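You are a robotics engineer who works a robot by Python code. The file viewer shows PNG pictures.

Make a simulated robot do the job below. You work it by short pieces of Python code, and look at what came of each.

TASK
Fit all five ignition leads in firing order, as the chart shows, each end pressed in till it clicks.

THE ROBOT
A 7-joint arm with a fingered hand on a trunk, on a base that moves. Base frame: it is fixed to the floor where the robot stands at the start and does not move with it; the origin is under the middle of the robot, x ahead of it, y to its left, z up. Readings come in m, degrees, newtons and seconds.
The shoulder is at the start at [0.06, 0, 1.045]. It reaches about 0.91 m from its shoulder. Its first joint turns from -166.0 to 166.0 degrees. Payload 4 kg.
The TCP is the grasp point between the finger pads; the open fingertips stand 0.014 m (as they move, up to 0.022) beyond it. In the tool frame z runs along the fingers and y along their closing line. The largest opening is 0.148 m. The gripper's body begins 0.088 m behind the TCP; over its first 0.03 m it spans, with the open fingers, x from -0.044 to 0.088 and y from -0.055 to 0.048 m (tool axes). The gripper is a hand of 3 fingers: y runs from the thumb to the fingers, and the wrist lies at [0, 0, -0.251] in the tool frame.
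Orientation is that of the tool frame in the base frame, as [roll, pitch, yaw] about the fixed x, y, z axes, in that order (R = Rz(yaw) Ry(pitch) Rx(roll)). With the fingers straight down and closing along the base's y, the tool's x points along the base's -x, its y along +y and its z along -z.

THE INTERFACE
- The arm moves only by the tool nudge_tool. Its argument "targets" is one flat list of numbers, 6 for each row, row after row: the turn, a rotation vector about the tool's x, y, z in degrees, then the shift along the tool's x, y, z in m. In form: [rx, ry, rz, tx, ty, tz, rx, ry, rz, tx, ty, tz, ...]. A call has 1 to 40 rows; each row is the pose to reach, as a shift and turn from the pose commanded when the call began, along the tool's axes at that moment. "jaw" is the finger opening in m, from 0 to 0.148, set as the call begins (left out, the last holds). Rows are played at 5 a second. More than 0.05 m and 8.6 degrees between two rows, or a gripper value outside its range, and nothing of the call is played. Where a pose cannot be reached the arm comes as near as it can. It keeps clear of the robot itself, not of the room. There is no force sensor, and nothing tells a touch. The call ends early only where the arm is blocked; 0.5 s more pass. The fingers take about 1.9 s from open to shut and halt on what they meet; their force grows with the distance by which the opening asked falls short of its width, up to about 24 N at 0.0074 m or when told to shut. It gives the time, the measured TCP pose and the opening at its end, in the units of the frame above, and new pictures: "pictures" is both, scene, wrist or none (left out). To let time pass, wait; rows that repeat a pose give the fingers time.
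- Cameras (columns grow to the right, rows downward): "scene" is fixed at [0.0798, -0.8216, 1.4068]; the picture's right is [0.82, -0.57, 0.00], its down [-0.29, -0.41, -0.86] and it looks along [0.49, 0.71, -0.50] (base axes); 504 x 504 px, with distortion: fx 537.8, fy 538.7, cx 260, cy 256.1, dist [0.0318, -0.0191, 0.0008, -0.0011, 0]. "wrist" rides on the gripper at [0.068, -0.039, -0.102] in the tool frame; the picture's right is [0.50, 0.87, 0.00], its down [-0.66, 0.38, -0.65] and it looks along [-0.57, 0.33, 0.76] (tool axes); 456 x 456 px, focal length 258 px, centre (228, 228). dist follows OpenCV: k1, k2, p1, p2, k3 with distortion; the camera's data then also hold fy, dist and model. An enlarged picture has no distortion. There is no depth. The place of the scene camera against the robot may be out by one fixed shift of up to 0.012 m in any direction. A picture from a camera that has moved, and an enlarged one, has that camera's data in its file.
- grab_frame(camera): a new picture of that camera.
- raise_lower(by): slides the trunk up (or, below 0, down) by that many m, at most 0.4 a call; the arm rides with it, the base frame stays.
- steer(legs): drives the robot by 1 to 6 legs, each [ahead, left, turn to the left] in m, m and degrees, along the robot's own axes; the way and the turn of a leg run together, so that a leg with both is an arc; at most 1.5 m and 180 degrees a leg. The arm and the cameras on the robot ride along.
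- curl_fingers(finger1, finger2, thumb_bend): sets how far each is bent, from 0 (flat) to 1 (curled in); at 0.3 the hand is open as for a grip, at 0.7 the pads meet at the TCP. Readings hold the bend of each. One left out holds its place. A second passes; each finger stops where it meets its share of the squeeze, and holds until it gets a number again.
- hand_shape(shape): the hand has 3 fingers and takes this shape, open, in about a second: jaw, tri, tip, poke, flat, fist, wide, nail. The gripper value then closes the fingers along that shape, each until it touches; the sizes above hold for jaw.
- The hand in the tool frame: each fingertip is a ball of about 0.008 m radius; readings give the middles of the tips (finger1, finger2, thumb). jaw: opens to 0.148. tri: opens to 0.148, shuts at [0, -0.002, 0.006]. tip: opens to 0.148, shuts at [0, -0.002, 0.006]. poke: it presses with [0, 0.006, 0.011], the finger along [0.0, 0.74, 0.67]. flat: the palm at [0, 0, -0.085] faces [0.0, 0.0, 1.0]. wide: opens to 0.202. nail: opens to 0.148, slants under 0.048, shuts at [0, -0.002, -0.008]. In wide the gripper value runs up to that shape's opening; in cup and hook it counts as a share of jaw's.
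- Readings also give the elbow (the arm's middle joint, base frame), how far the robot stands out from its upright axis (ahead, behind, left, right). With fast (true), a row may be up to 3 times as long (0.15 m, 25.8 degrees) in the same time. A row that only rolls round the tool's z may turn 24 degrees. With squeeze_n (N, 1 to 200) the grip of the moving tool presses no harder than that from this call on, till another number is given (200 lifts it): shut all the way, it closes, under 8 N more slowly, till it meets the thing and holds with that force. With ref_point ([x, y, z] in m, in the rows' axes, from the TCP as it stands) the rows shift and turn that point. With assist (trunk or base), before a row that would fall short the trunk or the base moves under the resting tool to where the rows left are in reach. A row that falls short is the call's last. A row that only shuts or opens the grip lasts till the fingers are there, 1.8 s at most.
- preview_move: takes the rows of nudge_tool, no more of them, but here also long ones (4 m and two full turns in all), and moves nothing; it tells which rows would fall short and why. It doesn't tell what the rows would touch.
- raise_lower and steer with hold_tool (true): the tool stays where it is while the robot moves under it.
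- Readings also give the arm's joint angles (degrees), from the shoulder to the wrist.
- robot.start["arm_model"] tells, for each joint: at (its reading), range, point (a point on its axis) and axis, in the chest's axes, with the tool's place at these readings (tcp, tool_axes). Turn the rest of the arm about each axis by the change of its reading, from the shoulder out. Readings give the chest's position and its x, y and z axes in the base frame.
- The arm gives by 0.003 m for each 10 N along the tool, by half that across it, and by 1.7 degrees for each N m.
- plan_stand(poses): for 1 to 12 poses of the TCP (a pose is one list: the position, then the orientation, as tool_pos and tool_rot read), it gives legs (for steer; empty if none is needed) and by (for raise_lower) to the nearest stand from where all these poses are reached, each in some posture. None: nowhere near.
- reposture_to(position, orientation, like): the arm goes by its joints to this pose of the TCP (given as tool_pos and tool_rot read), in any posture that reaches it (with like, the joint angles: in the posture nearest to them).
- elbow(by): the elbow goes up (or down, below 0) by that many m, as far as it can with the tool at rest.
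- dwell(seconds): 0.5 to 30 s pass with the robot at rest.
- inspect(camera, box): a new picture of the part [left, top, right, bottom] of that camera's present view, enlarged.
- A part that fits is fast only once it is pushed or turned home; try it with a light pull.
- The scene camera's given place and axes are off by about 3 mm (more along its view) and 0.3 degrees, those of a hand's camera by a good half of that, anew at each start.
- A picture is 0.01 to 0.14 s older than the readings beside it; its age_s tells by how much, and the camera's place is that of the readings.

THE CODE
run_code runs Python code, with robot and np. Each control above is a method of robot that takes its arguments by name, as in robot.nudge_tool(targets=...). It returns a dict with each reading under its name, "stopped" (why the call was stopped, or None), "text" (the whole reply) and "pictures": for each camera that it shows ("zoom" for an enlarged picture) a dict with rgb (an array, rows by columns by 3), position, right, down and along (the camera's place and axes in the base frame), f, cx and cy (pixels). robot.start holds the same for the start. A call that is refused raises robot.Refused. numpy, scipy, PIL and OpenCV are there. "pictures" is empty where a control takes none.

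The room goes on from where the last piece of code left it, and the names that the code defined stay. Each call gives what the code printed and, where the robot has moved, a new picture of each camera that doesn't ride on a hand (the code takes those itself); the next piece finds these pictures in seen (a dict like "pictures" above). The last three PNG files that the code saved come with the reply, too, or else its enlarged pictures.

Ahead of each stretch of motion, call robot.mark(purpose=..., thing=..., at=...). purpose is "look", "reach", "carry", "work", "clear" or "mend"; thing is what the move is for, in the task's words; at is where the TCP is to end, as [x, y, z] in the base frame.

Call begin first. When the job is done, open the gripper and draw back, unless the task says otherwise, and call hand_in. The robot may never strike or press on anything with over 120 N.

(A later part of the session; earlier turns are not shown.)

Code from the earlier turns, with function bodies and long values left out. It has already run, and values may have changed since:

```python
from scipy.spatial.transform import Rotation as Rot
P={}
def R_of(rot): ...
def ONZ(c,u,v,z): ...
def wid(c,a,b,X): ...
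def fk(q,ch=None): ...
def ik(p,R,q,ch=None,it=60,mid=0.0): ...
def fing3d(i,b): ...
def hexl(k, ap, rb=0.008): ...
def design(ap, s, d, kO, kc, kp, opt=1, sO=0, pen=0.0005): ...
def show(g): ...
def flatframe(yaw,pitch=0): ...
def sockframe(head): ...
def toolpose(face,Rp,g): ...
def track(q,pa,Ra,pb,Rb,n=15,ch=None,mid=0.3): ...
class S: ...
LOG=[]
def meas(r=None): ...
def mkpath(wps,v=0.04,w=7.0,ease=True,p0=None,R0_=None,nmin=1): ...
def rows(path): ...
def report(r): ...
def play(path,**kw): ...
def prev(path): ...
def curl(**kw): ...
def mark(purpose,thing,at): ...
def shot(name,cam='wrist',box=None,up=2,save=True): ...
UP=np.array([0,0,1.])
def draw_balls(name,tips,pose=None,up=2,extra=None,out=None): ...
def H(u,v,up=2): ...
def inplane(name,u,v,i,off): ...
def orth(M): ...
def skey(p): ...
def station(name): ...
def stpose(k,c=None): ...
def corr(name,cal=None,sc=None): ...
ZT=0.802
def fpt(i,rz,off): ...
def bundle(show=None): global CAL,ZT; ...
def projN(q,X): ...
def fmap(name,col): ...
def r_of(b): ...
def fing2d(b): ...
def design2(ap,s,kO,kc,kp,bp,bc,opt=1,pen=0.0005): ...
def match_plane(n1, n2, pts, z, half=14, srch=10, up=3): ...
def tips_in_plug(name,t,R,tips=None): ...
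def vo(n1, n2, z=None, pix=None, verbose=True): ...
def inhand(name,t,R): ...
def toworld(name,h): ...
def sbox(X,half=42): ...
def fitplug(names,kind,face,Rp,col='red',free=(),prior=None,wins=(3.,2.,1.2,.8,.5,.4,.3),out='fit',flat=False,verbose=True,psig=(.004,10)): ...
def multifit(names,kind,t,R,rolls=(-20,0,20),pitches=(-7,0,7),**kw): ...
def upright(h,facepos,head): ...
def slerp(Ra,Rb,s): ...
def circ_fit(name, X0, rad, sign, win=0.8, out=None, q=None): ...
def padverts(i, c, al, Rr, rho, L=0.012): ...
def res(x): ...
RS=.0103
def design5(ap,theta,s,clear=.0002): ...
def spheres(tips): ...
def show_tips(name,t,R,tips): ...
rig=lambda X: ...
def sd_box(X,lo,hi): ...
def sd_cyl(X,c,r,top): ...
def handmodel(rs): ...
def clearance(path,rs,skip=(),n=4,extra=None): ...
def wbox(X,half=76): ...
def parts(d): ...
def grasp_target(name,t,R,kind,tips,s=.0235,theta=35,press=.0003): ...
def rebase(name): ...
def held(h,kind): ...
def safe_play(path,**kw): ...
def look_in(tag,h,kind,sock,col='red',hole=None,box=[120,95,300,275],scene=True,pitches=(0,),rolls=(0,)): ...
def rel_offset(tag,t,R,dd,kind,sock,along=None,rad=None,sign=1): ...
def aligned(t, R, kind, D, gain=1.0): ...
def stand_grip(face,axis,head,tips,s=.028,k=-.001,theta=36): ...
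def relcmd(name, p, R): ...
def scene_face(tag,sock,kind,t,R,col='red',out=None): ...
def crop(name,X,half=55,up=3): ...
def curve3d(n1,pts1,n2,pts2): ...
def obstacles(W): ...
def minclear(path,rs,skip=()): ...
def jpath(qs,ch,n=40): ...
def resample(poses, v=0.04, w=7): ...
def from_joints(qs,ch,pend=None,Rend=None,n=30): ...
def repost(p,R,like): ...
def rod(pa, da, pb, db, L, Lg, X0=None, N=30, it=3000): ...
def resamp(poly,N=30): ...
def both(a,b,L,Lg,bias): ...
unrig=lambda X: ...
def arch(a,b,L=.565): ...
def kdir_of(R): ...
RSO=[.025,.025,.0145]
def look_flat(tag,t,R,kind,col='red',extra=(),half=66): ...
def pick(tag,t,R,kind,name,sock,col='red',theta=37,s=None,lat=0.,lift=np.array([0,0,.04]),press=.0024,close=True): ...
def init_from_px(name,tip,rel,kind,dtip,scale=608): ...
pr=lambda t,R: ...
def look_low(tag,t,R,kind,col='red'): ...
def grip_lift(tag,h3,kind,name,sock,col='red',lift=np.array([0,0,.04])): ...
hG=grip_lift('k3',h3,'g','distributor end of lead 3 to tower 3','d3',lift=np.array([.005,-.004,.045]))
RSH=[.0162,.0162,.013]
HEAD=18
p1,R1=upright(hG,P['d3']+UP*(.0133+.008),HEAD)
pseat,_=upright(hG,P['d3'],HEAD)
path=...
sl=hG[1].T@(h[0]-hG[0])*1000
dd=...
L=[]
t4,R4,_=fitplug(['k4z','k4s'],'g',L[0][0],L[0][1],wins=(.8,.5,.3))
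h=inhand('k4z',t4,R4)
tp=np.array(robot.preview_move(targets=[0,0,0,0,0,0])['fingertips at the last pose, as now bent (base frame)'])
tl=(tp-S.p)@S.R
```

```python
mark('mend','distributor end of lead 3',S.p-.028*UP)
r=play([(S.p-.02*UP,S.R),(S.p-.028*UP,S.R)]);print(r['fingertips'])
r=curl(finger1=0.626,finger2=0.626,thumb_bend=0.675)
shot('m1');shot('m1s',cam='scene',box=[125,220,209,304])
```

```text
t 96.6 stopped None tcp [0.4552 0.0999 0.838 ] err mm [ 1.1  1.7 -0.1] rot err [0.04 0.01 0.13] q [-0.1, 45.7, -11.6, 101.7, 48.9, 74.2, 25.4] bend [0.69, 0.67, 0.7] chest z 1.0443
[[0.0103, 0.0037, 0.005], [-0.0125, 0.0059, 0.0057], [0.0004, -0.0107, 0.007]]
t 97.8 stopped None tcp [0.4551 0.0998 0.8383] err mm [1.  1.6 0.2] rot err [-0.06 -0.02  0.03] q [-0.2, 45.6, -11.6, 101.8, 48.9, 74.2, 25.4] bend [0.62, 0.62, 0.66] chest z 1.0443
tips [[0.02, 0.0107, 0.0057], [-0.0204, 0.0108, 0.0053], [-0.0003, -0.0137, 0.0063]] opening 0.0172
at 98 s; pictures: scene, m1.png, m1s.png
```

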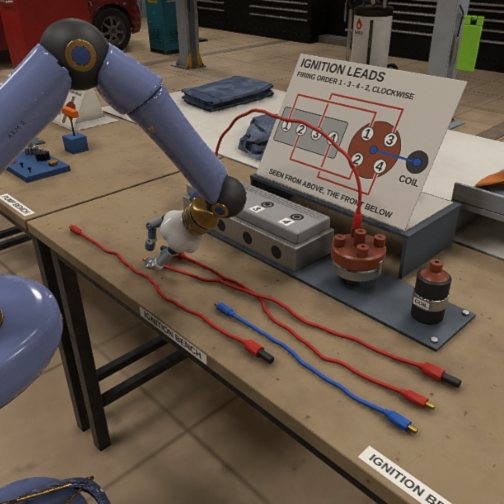

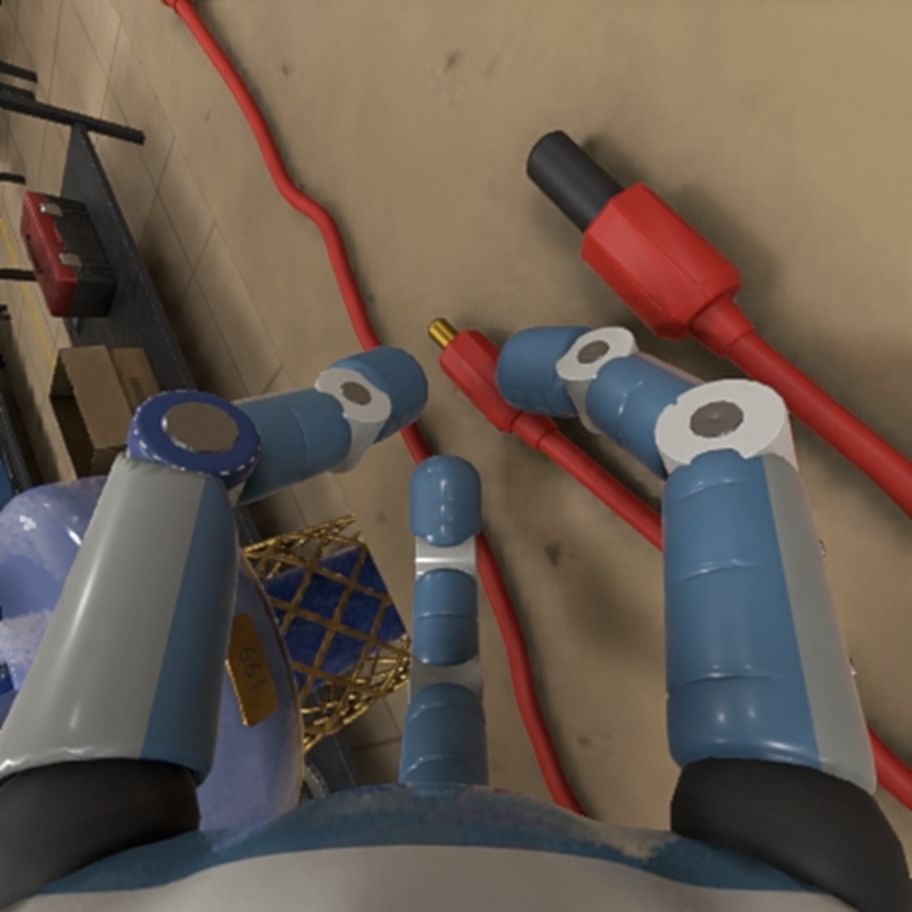

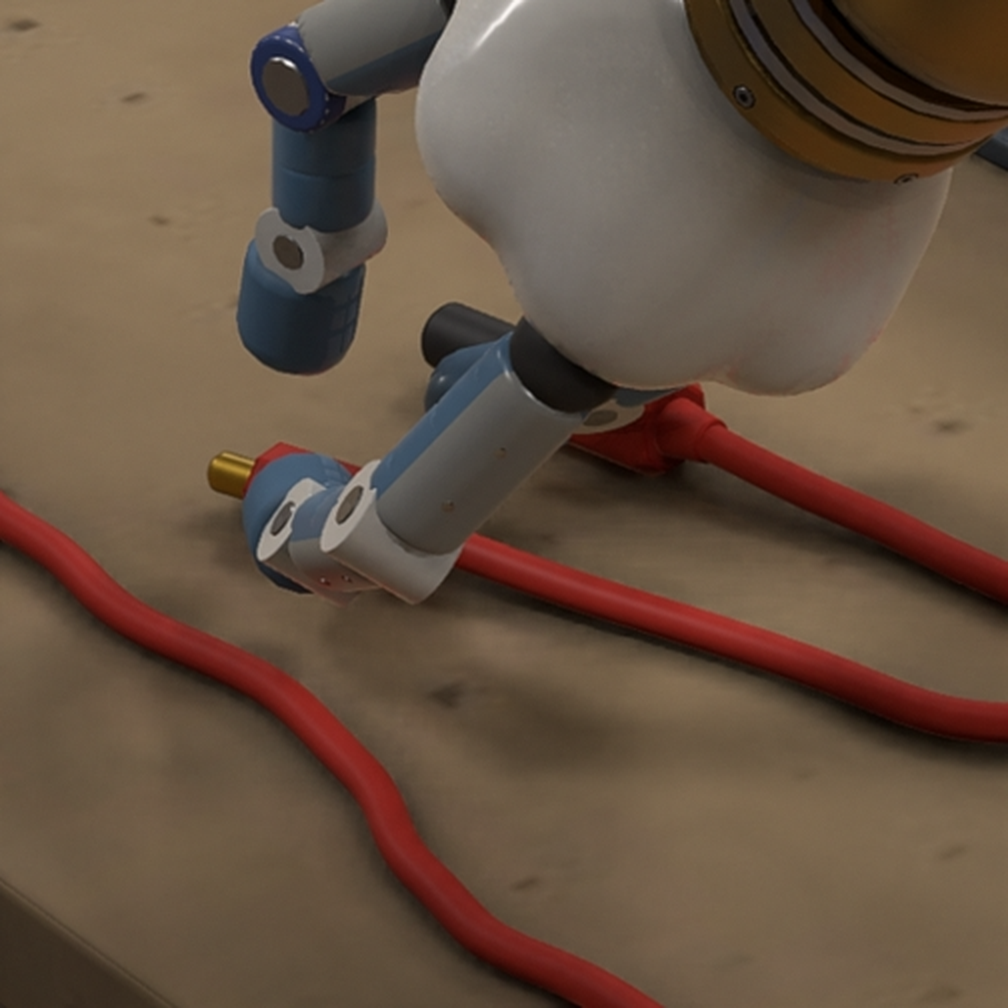

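```python
r=curl(finger1=0.645,finger2=0.645,thumb_bend=0.668)
shot('m2z',box=[175,135,307,267],save=False);shot('m2s',cam='scene',box=[125,220,209,304],save=False)
t_,R_=ONZ('m1',*H(450,343),ZT+.008),flatframe(111)
t1,R1,_=multifit(['m2z','m2s'],'g',t_,R_,rolls=(-15,0,15),pitches=(0,),prior=pr,psig=(.006,10),wins=(4,3,2,1.2,.8,.5,.3));print('roll',np.degrees(np.arcsin(R1[2,1])))
Rp=flatframe(np.degrees(np.arctan2(R1[1,0],R1[0,0])));show_tips('m2z',t1,Rp,r['fingertips'])
for uv in [(120,605),(200,645),(280,685),(340,740)]: print(np.round(Rp.T@(ONZ('m1s',*H(*uv),ZT+.0036)-t1)*1000,1))
print('C plug',[np.round(Rp.T@(ONZ('k1s',*H(*uv),ZT+.0098)-t1)*1000,1) for uv in [(535,378),(668,418),(715,440)]])
```

```text
t 98.7 stopped None tcp [0.4551 0.0997 0.8383] err mm [1.  1.5 0.2] rot err [-0.06 -0.02  0.03] q [-0.2, 45.6, -11.6, 101.8, 48.9, 74.2, 25.4] bend [0.64, 0.64, 0.66] chest z 1.0443
tips [[0.0159, 0.0089, 0.0062], [-0.0162, 0.0103, 0.0061], [-0.0003, -0.0162, 0.006]] opening 0.0149
alts [(102, [-0.3, 1.4, 5.2]), (98, [8.9, 1.8, 4.8]), (96, [-38.0, -0.5, 5.1])]
face [0.4455 0.126  0.8075] axis [-0.4411  0.8971 -0.0247] yaw 116.2 {} inl [(80, 101), (26, 28)] score 102.4 scene off [-1.  -0.5]
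roll -0.35089181400405756
pad centres in plug frame mm [[-30.9, -14.0, 18.7], [-29.1, 20.9, 18.6], [-10.8, 1.8, 40.0]]
[ 3.7 39.2 -3.5]
[-17.1  42.8  -3.5]
[-37.5  46.2  -3.5]
[-57.5  54.9  -3.5]
C plug [array([-18.2, -51. ,   2.7]), array([-48.3, -50.8,   2.7]), array([-60.5, -48.5,   2.7])]
at 99 s; pictures: scene, fit.png
```

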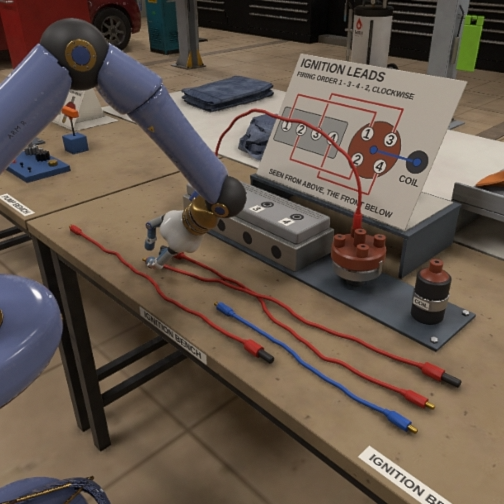

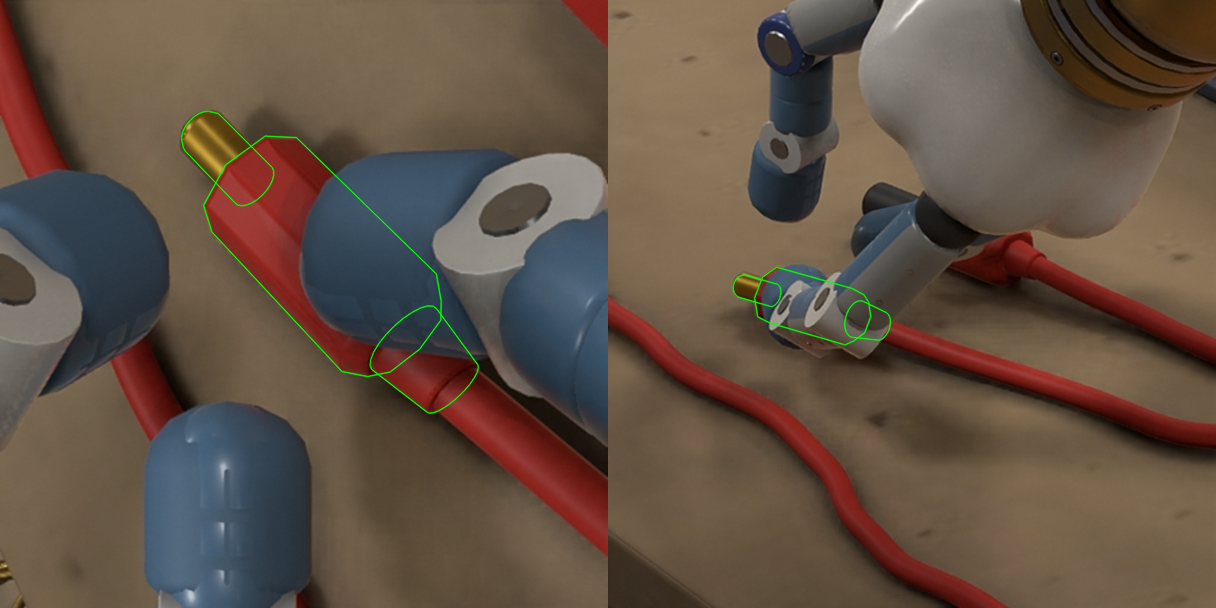

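```python
def descend(tag,t,R,kind,s=.0228,theta=38,hgt=.0078):
    pg,Rg=grasp_target(None,t,R,kind,S.last['fingertips'],s=s,theta=theta,press=RS-hgt)
    pc,Rc=relcmd(tag+'z',pg,Rg)
    return safe_play(mkpath([(pc+.009*UP,Rc),(pc,Rc)],v=.007,w=4))
r=descend('m2',t1,R1,'g')
t3,R3,h3,T=look_low('m3',t1,R1,'g')
```

```text
t 100.2 stopped None tcp [0.4547 0.1054 0.8214] err mm [0.4 0.1 1.2] rot err [ 0.24 -0.43  0.05] q [1.5, 51.1, -9.5, 97.4, 48.6, 77.4, 22.4] bend [0.66, 0.64, 0.66] chest z 1.0455
alts [(83, [-0.1, -0.2, -0.1]), (82, [0.3, -0.3, -0.1]), (72, [-12.2, 1.1, 0.7])]
face [0.444  0.1261 0.8072] axis [-0.4379  0.8988 -0.0187] yaw 116.0 {} inl [(87, 98)] score 82.2 scene off [0. 0.]
pad centres in plug frame mm [[-24.3, -16.0, 3.0], [-24.0, 17.5, 0.8], [-6.5, -0.1, 24.2]]
pad heights over bench [10.3334  8.0531] plug centre 7.118224316092991 roll 0.0
at 100 s; pictures: scene, fit.png
```

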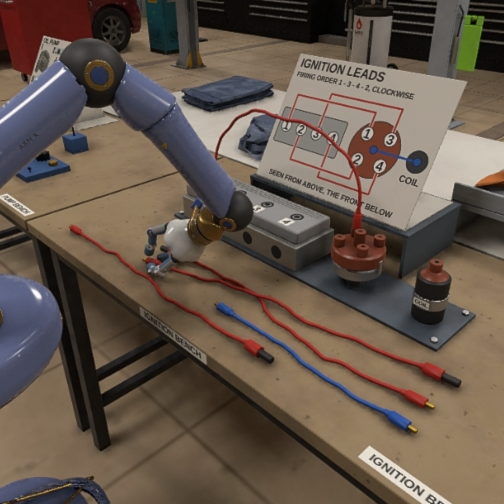

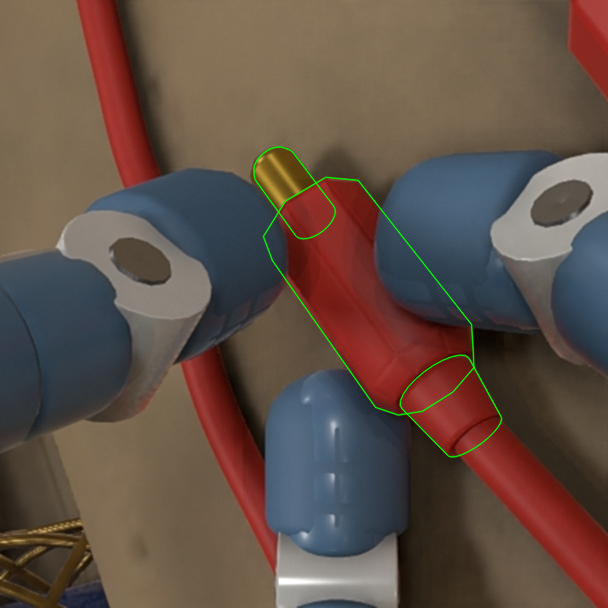

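```python
print(S.last['fingertips'])
Rp=flatframe(116)
r=safe_play([(S.p+Rp@np.array([.0006,-.0016,0]),S.R),(S.p+Rp@np.array([.0012,-.0012,-.0008]),S.R)]);print(r['fingertips'])
t3,R3,h3,T=look_low('m4',t3,R3,'g')
```

```text
[[0.0152, 0.0068, 0.0046], [-0.0162, 0.0103, 0.0061], [-0.0003, -0.0162, 0.006]]
t 101.1 stopped None tcp [0.4515 0.107  0.8226] err mm [-3.3  0.1  3.2] rot err [ 0.24 -1.11  0.05] q [1.4, 50.5, -9.4, 98.2, 48.8, 76.9, 21.9] bend [0.63, 0.64, 0.66] chest z 1.0452
[[0.0169, 0.0118, 0.0073], [-0.0162, 0.0103, 0.0061], [-0.0003, -0.0162, 0.006]]
alts [(95, [0.5, -0.2, -0.1]), (87, [17.7, -1.9, -1.1]), (76, [-15.3, 1.6, 1.0])]
face [0.4429 0.126  0.8077] axis [-0.4371  0.8993 -0.0163] yaw 115.9 {} inl [(103, 110)] score 95.5 scene off [0. 0.]
pad centres in plug frame mm [[-22.1, -18.8, 1.2], [-22.8, 18.2, 1.5], [-5.2, 1.0, 25.1]]
pad heights over bench [8.7736 9.3883] plug centre 7.6187119001136505 roll 0.4
at 101 s; pictures: scene, fit.png
```

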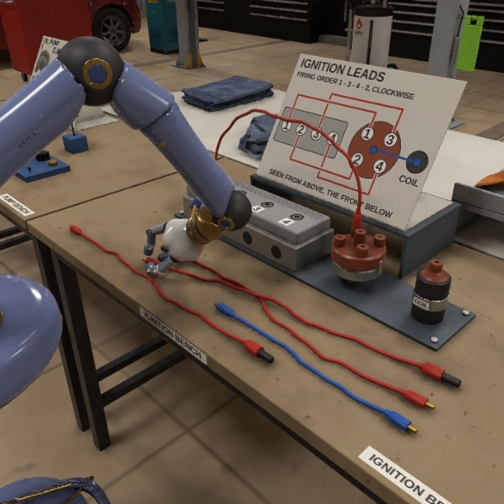

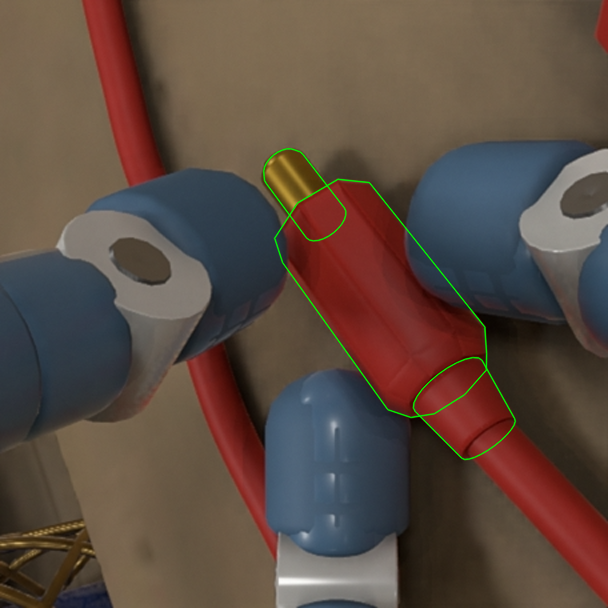

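```python
shot('m4');shot('m4s',cam='scene',box=[125,220,209,304]);print(S.last['text'])
for x in LOG[-8:]: print(np.round((np.array(x[2])-x[0])*1000,1),np.round(Rot.from_matrix(R_of(x[3])@x[1].T).as_rotvec(degrees=True),2))
print(robot.preview_move(targets=[0,0,0,0,0,0])['text']);p,R=meas();print([p+R@np.array(f) for f in S.last['fingertips']],[S.p+S.R@np.array(f) for f in S.last['fingertips']])
```

```text
t: 101.1
tool_pos: [0.4515, 0.107, 0.8226]
tool_rot: [-128.3, -1.1, 26.2]
opening: 0.0172
shape: fingers
bend: [0.63, 0.64, 0.66]
fingertips: [[0.0169, 0.0118, 0.0073], [-0.0162, 0.0103, 0.0061], [-0.0003, -0.0162, 0.006]]
joint angles: [1.4, 50.5, -9.4, 98.2, 48.8, 76.9, 21.9]
elbow: [0.3412, -0.0143, 1.2317]
joints allow a turn about the tool's z of: [160.0, -280.0]
trunk travel left (down, up): [-0.48, 0.11]
robot x, y, heading: [0.0009, 0.0009, 0.0]
stands out: [0.599, 0.285, 0.324, 0.261]
chest position: [-0.0008, 0.001, 1.0452]
chest axes: [[1.0, 0.0, 0.001], [0.0, 1.0, 0.0002], [-0.001, -0.0002, 1.0]]
[ 1.4 -0.4 -0.5] [-0.08  0.28 -0.35]
[ 0.2  1.9 -0.2] [ 0.09  0.13 -0.35]
[ 1.5 -2.1 -1.3] [-0.36  0.07  0.03]
[ 0.8 -1.9 -0.4] [-0.45  0.03  0.03]
[ 1.  -1.8 -2.2] [-0.45  0.03  0.03]
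[ 1.1  1.7 -0.1] [0.04 0.01 0.13]
[0.4 0.1 1.2] [ 0.24 -0.43  0.05]
[-3.3  0.1  3.2] [ 0.24 -1.11  0.05]
every row is in reach
fingertips at the last pose, as now bent (base frame): [[0.47, 0.115, 0.809], [0.441, 0.1, 0.808], [0.448, 0.121, 0.829]]
[array([0.4676, 0.1132, 0.8091]), array([0.4379, 0.0985, 0.8104]), array([0.4446, 0.12  , 0.8316])] [array([0.4707, 0.113 , 0.8056]), array([0.441 , 0.0984, 0.8075]), array([0.4481, 0.12  , 0.8284])]
at 101 s; pictures: scene, m4.png, m4s.png
```

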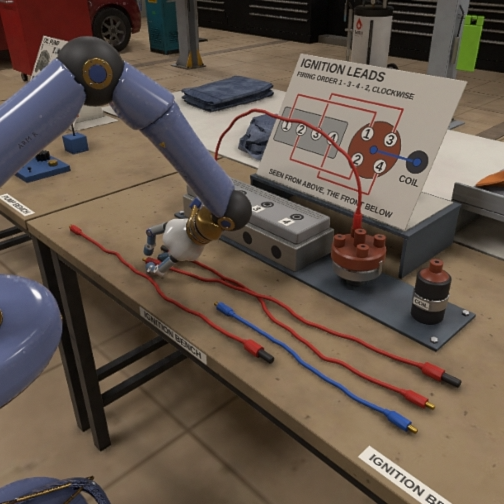

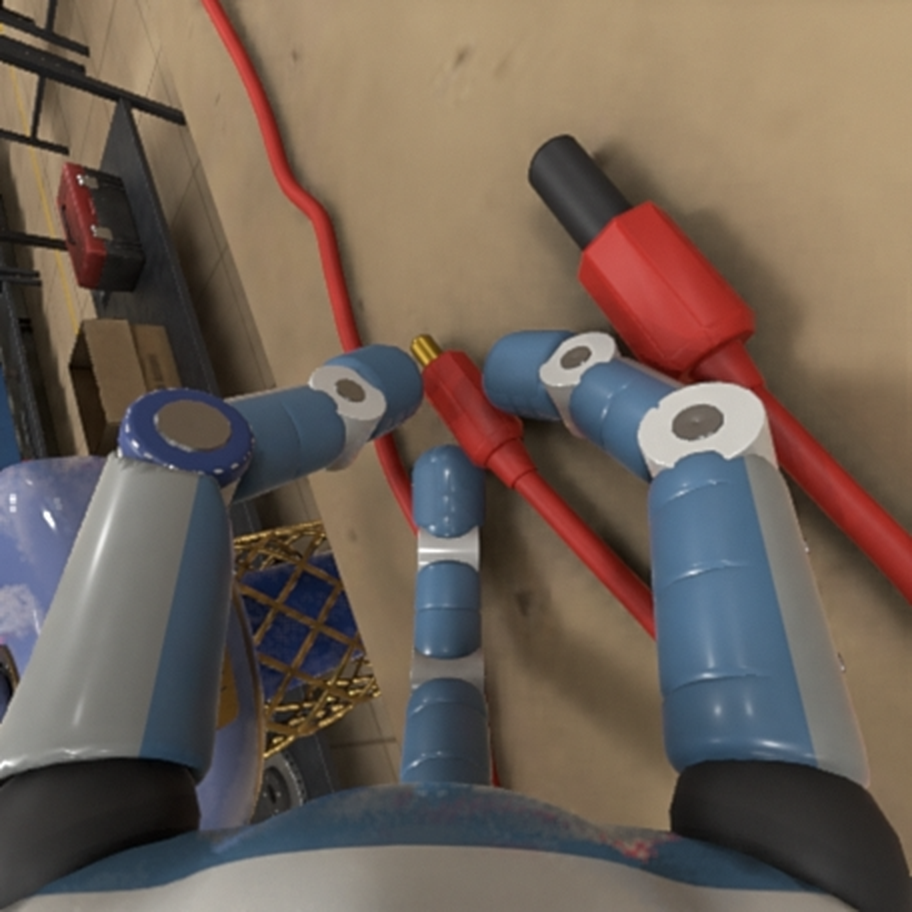

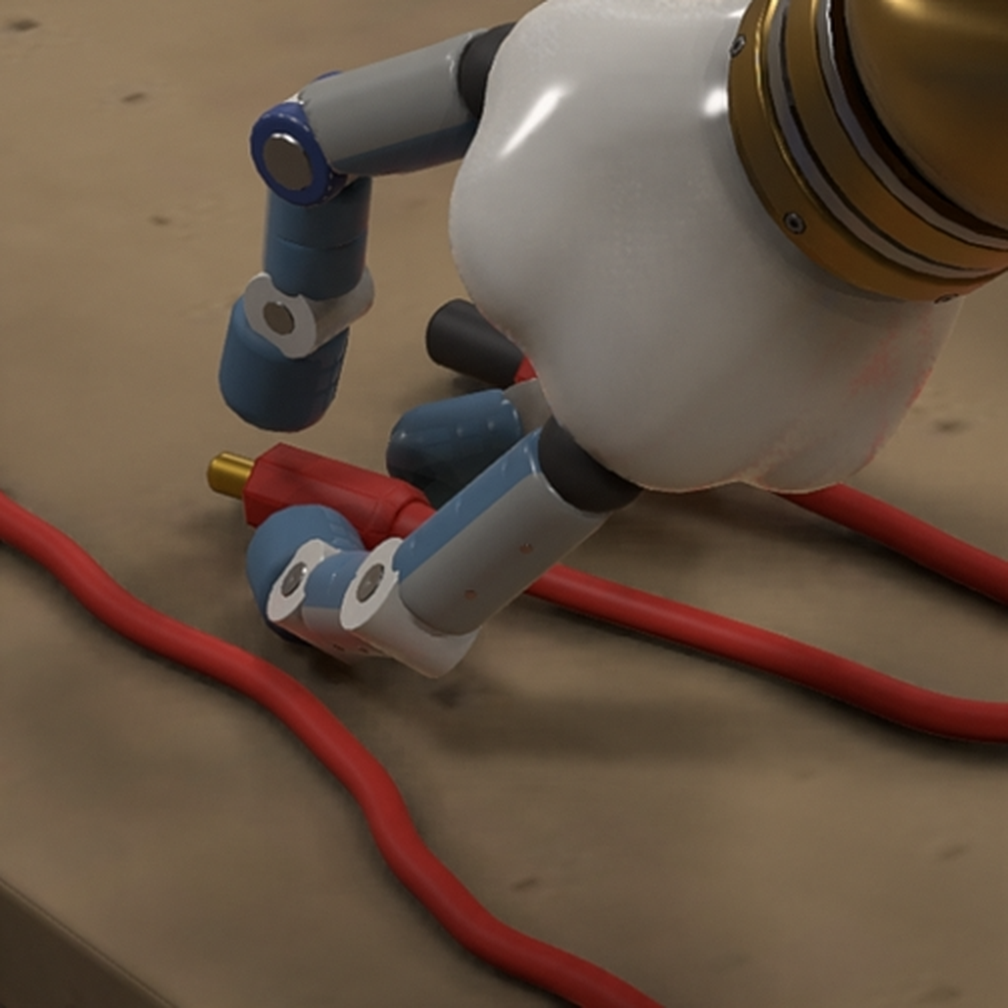

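```python
Rp=flatframe(116);tips0=[[.016,.0093,.006],[-.016,.0093,.006],[0,-.0162,.006]]
t3=np.r_[t3[:2],ZT+.008]
pg,Rg=grasp_target(None,t3,Rp,'g',tips0,s=.0225,theta=46,press=RS-.0080)
mid=pg+Rg@spheres(tips0)[:2].mean(0);Q=Rot.from_euler('z',-5,degrees=True).as_matrix();pg=mid+Q@(pg-mid);Rg=Q@Rg
off=np.array([.0008,.0008,0])   # free-air offset of the last moves
r=safe_play([(S.p+.004*UP,slerp(S.R,Rg,.3)),(pg-off+.003*UP,Rg),(pg-off,Rg)]);print(r['fingertips'])
t3,R3,h3,T=look_low('m5',t3,Rp,'g')
```

```text
t 102.5 stopped None tcp [0.4511 0.1086 0.8202] err mm [-0.1  1.4 -0.1] rot err [ 0.12  0.26 -0.1 ] q [-3.2, 45.3, -13.0, 105.0, 51.3, 68.7, 24.8] bend [0.66, 0.64, 0.66] chest z 1.0454
[[0.0162, 0.0057, 0.0047], [-0.0161, 0.0097, 0.0058], [-0.0003, -0.0162, 0.006]]
alts [(84, [-7.1, 0.7, 0.3]), (79, [-12.1, 1.9, 1.0]), (79, [32.8, 2.2, 0.2])]
face [0.443  0.1261 0.8087] axis [-0.4511  0.8918 -0.0361] yaw 116.8 {} inl [(85, 95)] score 78.6 scene off [0. 0.]
pad centres in plug frame mm [[-23.7, -14.2, -2.7], [-20.1, 18.6, 3.1], [-2.0, -4.9, 19.1]]
pad heights over bench [9.4945 8.1489] plug centre 8.86465235822631 roll -12.0
at 103 s; pictures: scene, fit.png
```

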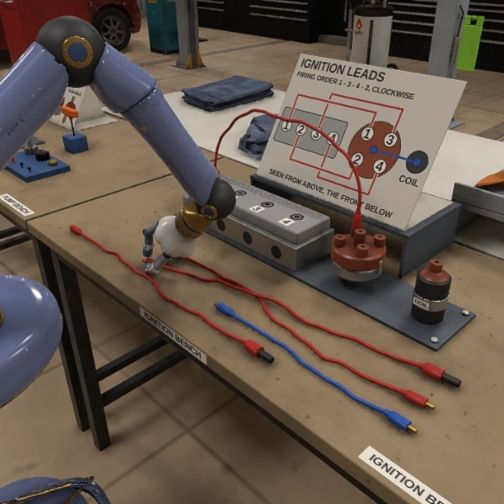

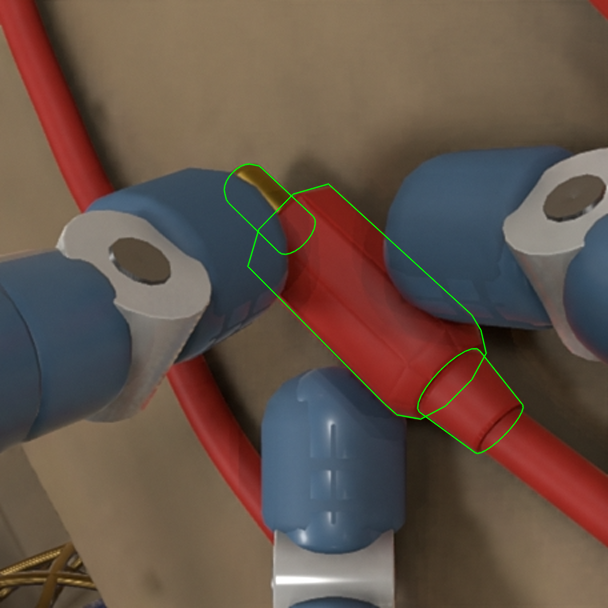

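```python
r=safe_play([(S.p+Rp@np.array([-.0003,-.0019,.0003]),S.R)]);print(r['fingertips'])
t3,R3,h3,T=look_low('m6',np.r_[t3[:2],ZT+.008],Rp,'g')
```

```text
t 103.4 stopped None tcp [0.4535 0.108  0.8208] err mm [0.5 0.3 0.2] rot err [ 0.21  0.29 -0.  ] q [-3.3, 45.5, -12.9, 104.5, 51.3, 68.9, 25.2] bend [0.64, 0.64, 0.66] chest z 1.0454
[[0.0161, 0.0097, 0.0059], [-0.0166, 0.0087, 0.0063], [-0.0003, -0.0162, 0.006]]
alts [(95, [1.7, 0.4, 0.1]), (89, [9.2, 0.1, -0.2]), (73, [-12.9, 5.3, 3.6])]
face [0.4437 0.1253 0.8085] axis [-0.4389  0.8985 -0.0055] yaw 116.0 {} inl [(95, 105)] score 94.6 scene off [0. 0.]
pad centres in plug frame mm [[-23.7, -18.1, 0.8], [-20.3, 16.8, -0.5], [-1.6, -1.8, 20.5]]
pad heights over bench [8.4444 8.3163] plug centre 8.223443128210995 roll 1.9
at 104 s; pictures: scene, fit.png
```

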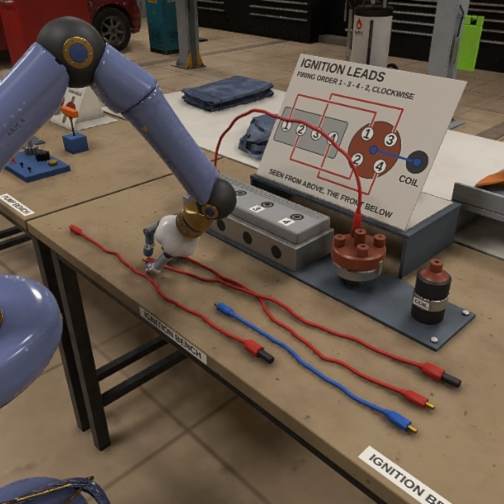

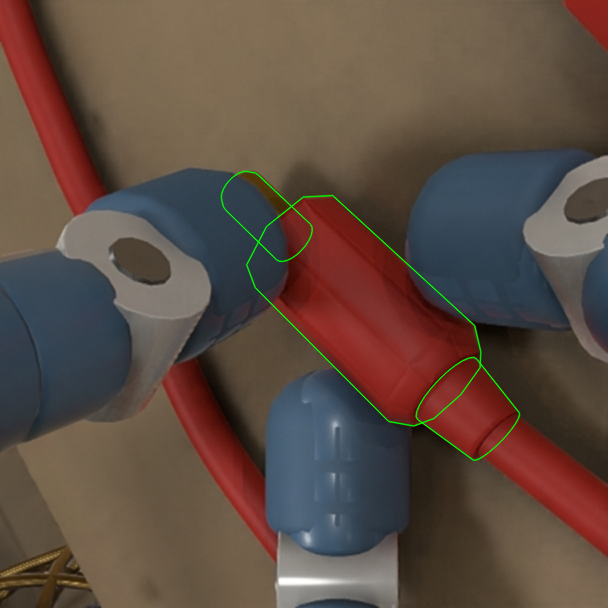

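```python
def quick(tag,h,kind,col='red',out=None):
    shot(tag,box=[140,130,292,282],save=False)
    t,R,dd=fitplug([tag],kind,*toworld(tag,h),col=col,wins=(3,1.5,.7,.4),out=out,verbose=False);hn=inhand(tag,t,R)
    T=(spheres(S.last['fingertips'])-hn[0])@hn[1]*1000
    print(tag,'score %.0f'%dd['score'],'pads',np.round(T,1).tolist(),'theta %.1f'%np.degrees(np.arccos(hn[1][2,0])),'yaw %.1f'%np.degrees(hn[1][0,0]));return hn,T,dd['score']
r=curl(finger1=0.9,finger2=0.9)
f=np.array(r['fingertips']);r1,r2=np.hypot(*f[0,:2]),np.hypot(*f[1,:2])
if abs(r1-r2)<.0035:
    mark('carry','distributor end of lead 3 to tower 3',P['d3']+.02*UP)
    r=play(mkpath([(S.p+np.array([.004,-.004,.04]),S.R)],v=0.018));print(r['fingertips'])
    h0=(h3[0]+np.array([0,-.003,-.002]),h3[1])
    hG,T,sc=quick('n1z',h0,'g',out='fit0')
else: shot('n1u',box=[140,130,292,282])
```

```text
t 104.7 stopped None tcp [0.4535 0.1081 0.8206] err mm [ 0.5  0.4 -0. ] rot err [ 0.21  0.29 -0.  ] q [-3.2, 45.5, -12.9, 104.5, 51.3, 68.8, 25.1] bend [0.68, 0.68, 0.67] chest z 1.0455
tips [[0.0133, 0.0046, 0.0044], [-0.0131, 0.0047, 0.0045], [0.0003, -0.014, 0.0067]] opening 0.009
t 106.0 stopped None tcp [0.4554 0.1037 0.8604] err mm [-1.6 -0.  -0.2] rot err [ 0.21  0.29 -0.1 ] q [-3.5, 40.6, -13.9, 104.4, 48.9, 72.5, 28.8] bend [0.68, 0.68, 0.67] chest z 1.0455
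[[0.0133, 0.0046, 0.0044], [-0.0131, 0.0047, 0.0045], [0.0001, -0.015, 0.0062]]
n1z score 62 pads [[-23.5, -13.6, -1.2], [-22.9, 12.8, -0.8], [-5.1, -1.0, 16.5]] theta 42.1 yaw -1.0
at 106 s; pictures: scene, fit0.png
```

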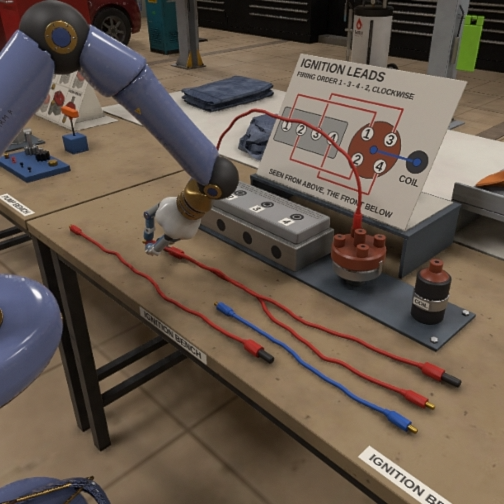

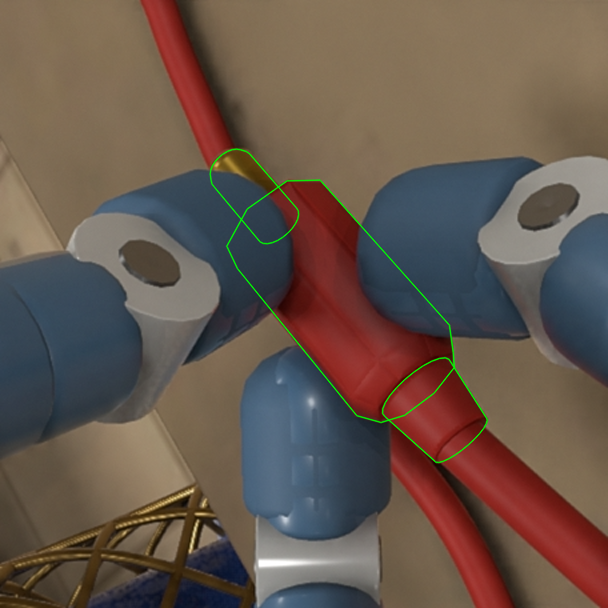

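```python
import inspect as _i
hG2,T,sc=quick('n2z',hG,'g',out='n2.png')
print(S.last['fingertips'])
HEAD=18
p1,R1=upright(hG2,P['d3']+UP*(.0133+.008),HEAD)
print(p1)
wps=[(np.array([.495,.045,.985]),slerp(S.R,R1,.35)),(np.array([.62,-.16,1.045]),slerp(S.R,R1,.8)),(p1+np.array([-.025,-.008,.03]),R1),(p1,R1)]
path=mkpath(wps,v=.03,w=6)
print(len(path),robot.preview_move(targets=rows(path))['text'])
shot('sc',cam='scene')
```

```text
n2z score 62 pads [[-23.5, -13.7, -1.1], [-22.9, 12.8, -0.8], [-5.1, -0.9, 16.5]] theta 42.1 yaw -1.0
[[0.0133, 0.0046, 0.0044], [-0.0131, 0.0047, 0.0045], [0.0001, -0.015, 0.0062]]
[ 0.7726 -0.2136  0.9541]
24 every row is in reach
fingertips at the last pose, as now bent (base frame): [[0.775, -0.198, 0.955], [0.782, -0.223, 0.953], [0.766, -0.214, 0.939]]
at 106 s; pictures: scene, n2.png.png, sc.png
```

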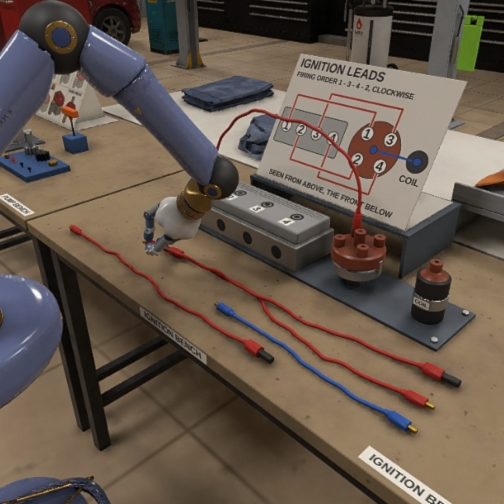

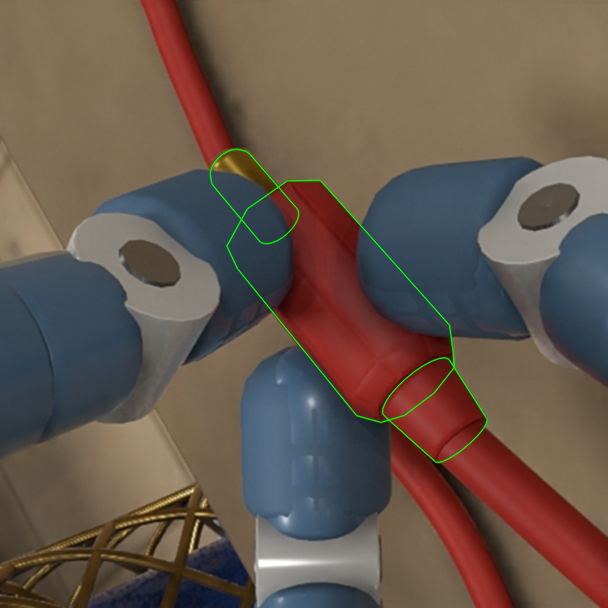

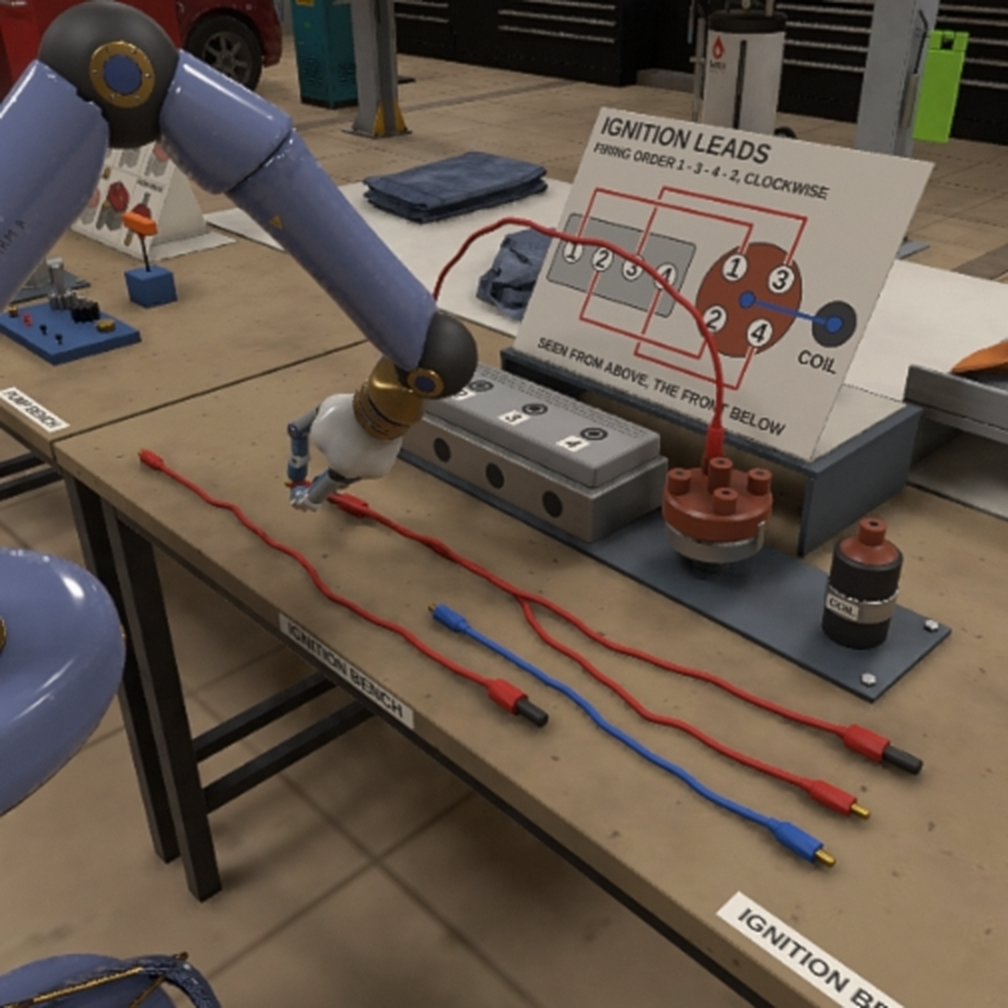

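```python
print(RSO,RSH)
tips=np.array(S.last['fingertips'])
clearance(path,RSH,extra=held(hG2,'g'),n=6)
```

```text
[0.025, 0.025, 0.0145] [0.0162, 0.0162, 0.013]
clearance [('d3', np.float64(8.0), 'held', 23), ('lead d1', np.float64(13.6), 'f1.0', 23), ('dc', np.float64(15.8), 'f3.0', 23), ('cable 1', np.float64(17.2), 'f1.0', 23), ('plug d1', np.float64(21.2), 'f1.0', 23), ('d4', np.float64(24.2), 'f3.0', 23)]
at 106 s; pictures: none, as the robot has not moved
```

```python
hG=hG2
mark('carry','lead 3, brass end, to distributor tower 3',p1)
safe_play(path)
t,R,hG,dd=look_in('n3',hG,'g','d3',box=[140,115,292,267])
D=rel_offset('n3',t,R,dd,'g','d3')
print(S.last['fingertips'])
print((spheres(S.last['fingertips'])-hG[0])@hG[1]*1000)
shot('sc',cam='scene')
```

```text
t 111.1 stopped None tcp [ 0.774  -0.2117  0.9526] err mm [ 1.4  1.9 -1.5] rot err [0.11 0.22 0.15] q [22.9, 55.0, -5.6, 53.9, 45.6, 47.2, -66.0] bend [0.68, 0.68, 0.67] chest z 1.0451
face [ 0.7807 -0.2088  0.9304] axis [-0.0266  0.0475 -0.9985] yaw 119.3 {} inl [(86, 91), (52, 58)] score 125.8 scene off [-0.1 -0.7]
in hand [ 0.8 -8.8 21.9] [ 0.033  -0.6758  0.7364] slid [ 0.  -1.6  0.2] | tip-socket mm [-0.4  3.5  6.4] face-socket [-0.   2.9 19.7] tilt deg [-1.5  2.7]
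n3z socket [-0.8 -0.3  0. ] 0.00423 90
n3s socket [0.2 0.3 0. ] 0.00407 91
relative mm [-0.1   3.91  6.81] resid [0.]
[[0.0127, 0.0052, 0.0034], [-0.0131, 0.0047, 0.0045], [0.0001, -0.0145, 0.0058]]
[[-23.5474 -13.0386  -1.3142]
 [-23.6353  13.1788   0.1443]
 [ -5.6212  -0.8158  16.2544]]
at 115 s; pictures: scene, fit.png, sc.png
```

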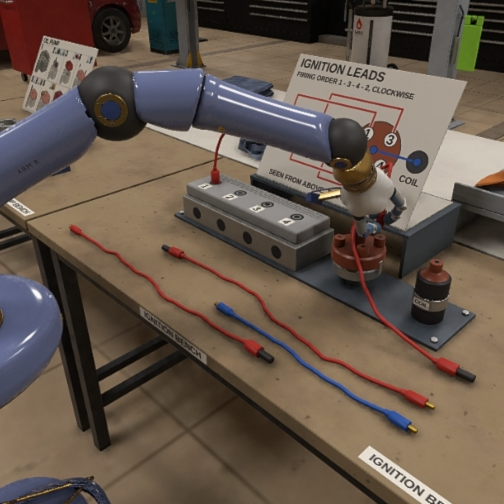

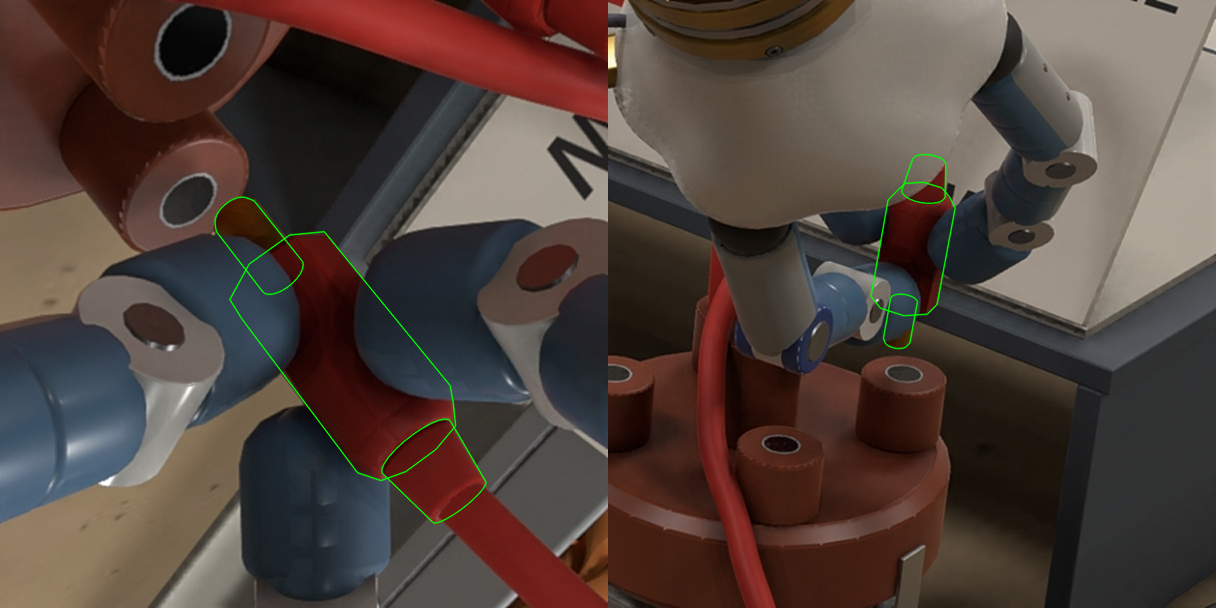

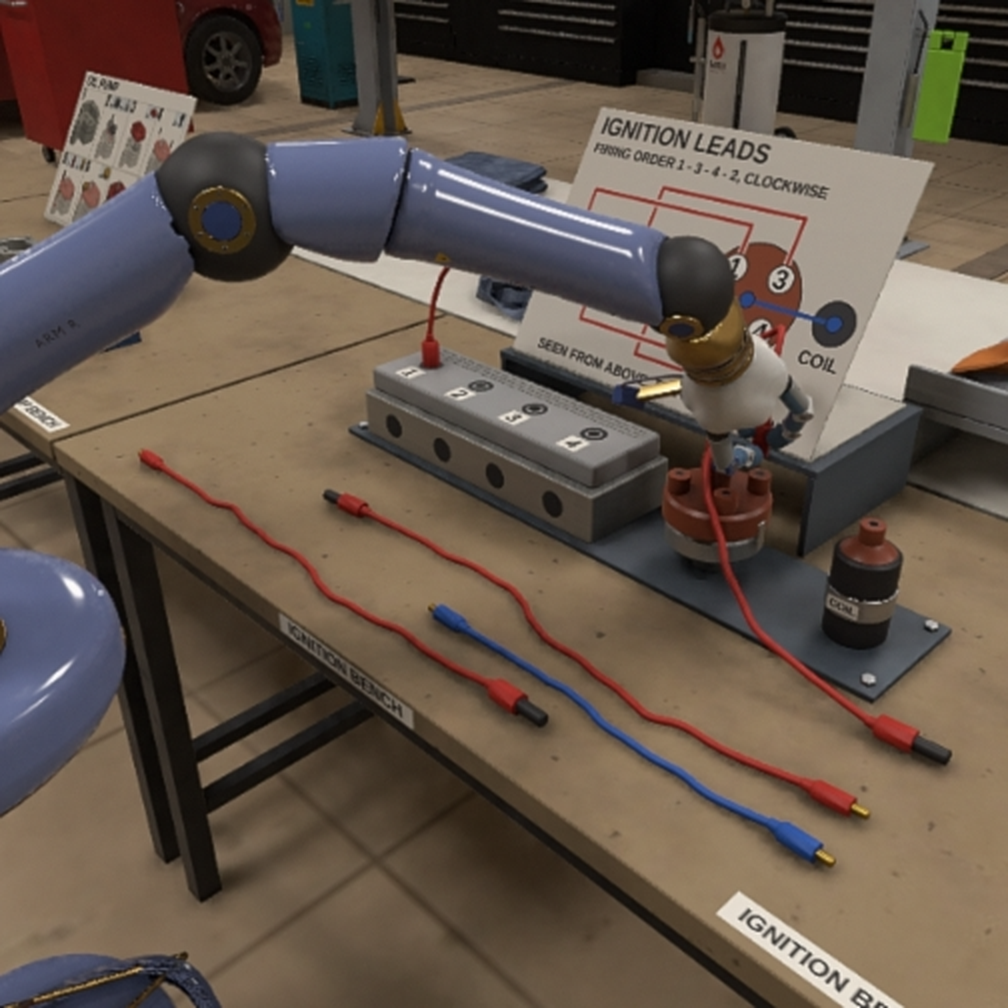

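```python
pa,Ra=aligned(t,R,'g',D)
clearance([(pa-UP*(D[2]+.0133),Ra)],[.0145,.0145,.0145],n=6)
pa2=pa-UP*(D[2]-.0025)
mark('work','lead 3, brass end, into distributor tower 3',pa-UP*(D[2]+.0133))
safe_play(mkpath([(pa2,Ra)],v=.004,w=2,nmin=2))
t,R,hG,dd=look_in('n4',hG,'g','d3',box=[140,115,292,267])
D=rel_offset('n4',t,R,dd,'g','d3')
print(S.last['fingertips'])
print((spheres(S.last['fingertips'])-hG[0])@hG[1]*1000)
```

```text
clearance [('d3', np.float64(-0.9), 'f3.0', 0), ('d4', np.float64(3.4), 'f3.0', 0), ('dc', np.float64(10.1), 'f3.0', 0), ('plug d1', np.float64(13.6), 'f1.0', 0), ('cap', np.float64(14.7), 'f3.0', 0), ('lead d1', np.float64(15.0), 'f1.1', 0)]
t 117.2 stopped None tcp [ 0.7728 -0.2143  0.949 ] err mm [ 1.1  1.5 -0.8] rot err [0.1  0.08 0.05] q [23.0, 53.2, -4.6, 58.2, 46.2, 42.5, -70.0] bend [0.69, 0.68, 0.65] chest z 1.045
face [ 0.7793 -0.2127  0.9263] axis [-0.061  -0.0127 -0.9981] yaw -168.2 {} inl [(89, 92), (55, 69)] score 129.4 scene off [-0.4 -0.2]
in hand [  0.7 -10.5  21.3] [ 0.0382 -0.7215  0.6914] slid [ 0.7 -0.1  1.7] | tip-socket mm [-2.3 -1.2  2.4] face-socket [-1.5 -1.  15.6] tilt deg [-3.5 -0.7]
n4z socket [-0.2  0.3  0. ] 0.00425 67
n4s socket [0.2 0.3 0. ] 0.00406 70
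relative mm [-2.81 -1.29  2.76] resid [0.15]
[[0.0133, 0.0043, 0.0033], [-0.0131, 0.0047, 0.0045], [-0.0005, -0.0173, 0.0062]]
[[-24.3339 -13.2865  -1.6756]
 [-24.5177  12.9702   0.1761]
 [ -3.0733  -1.1479  16.5314]]
at 118 s; pictures: scene, fit.png
```

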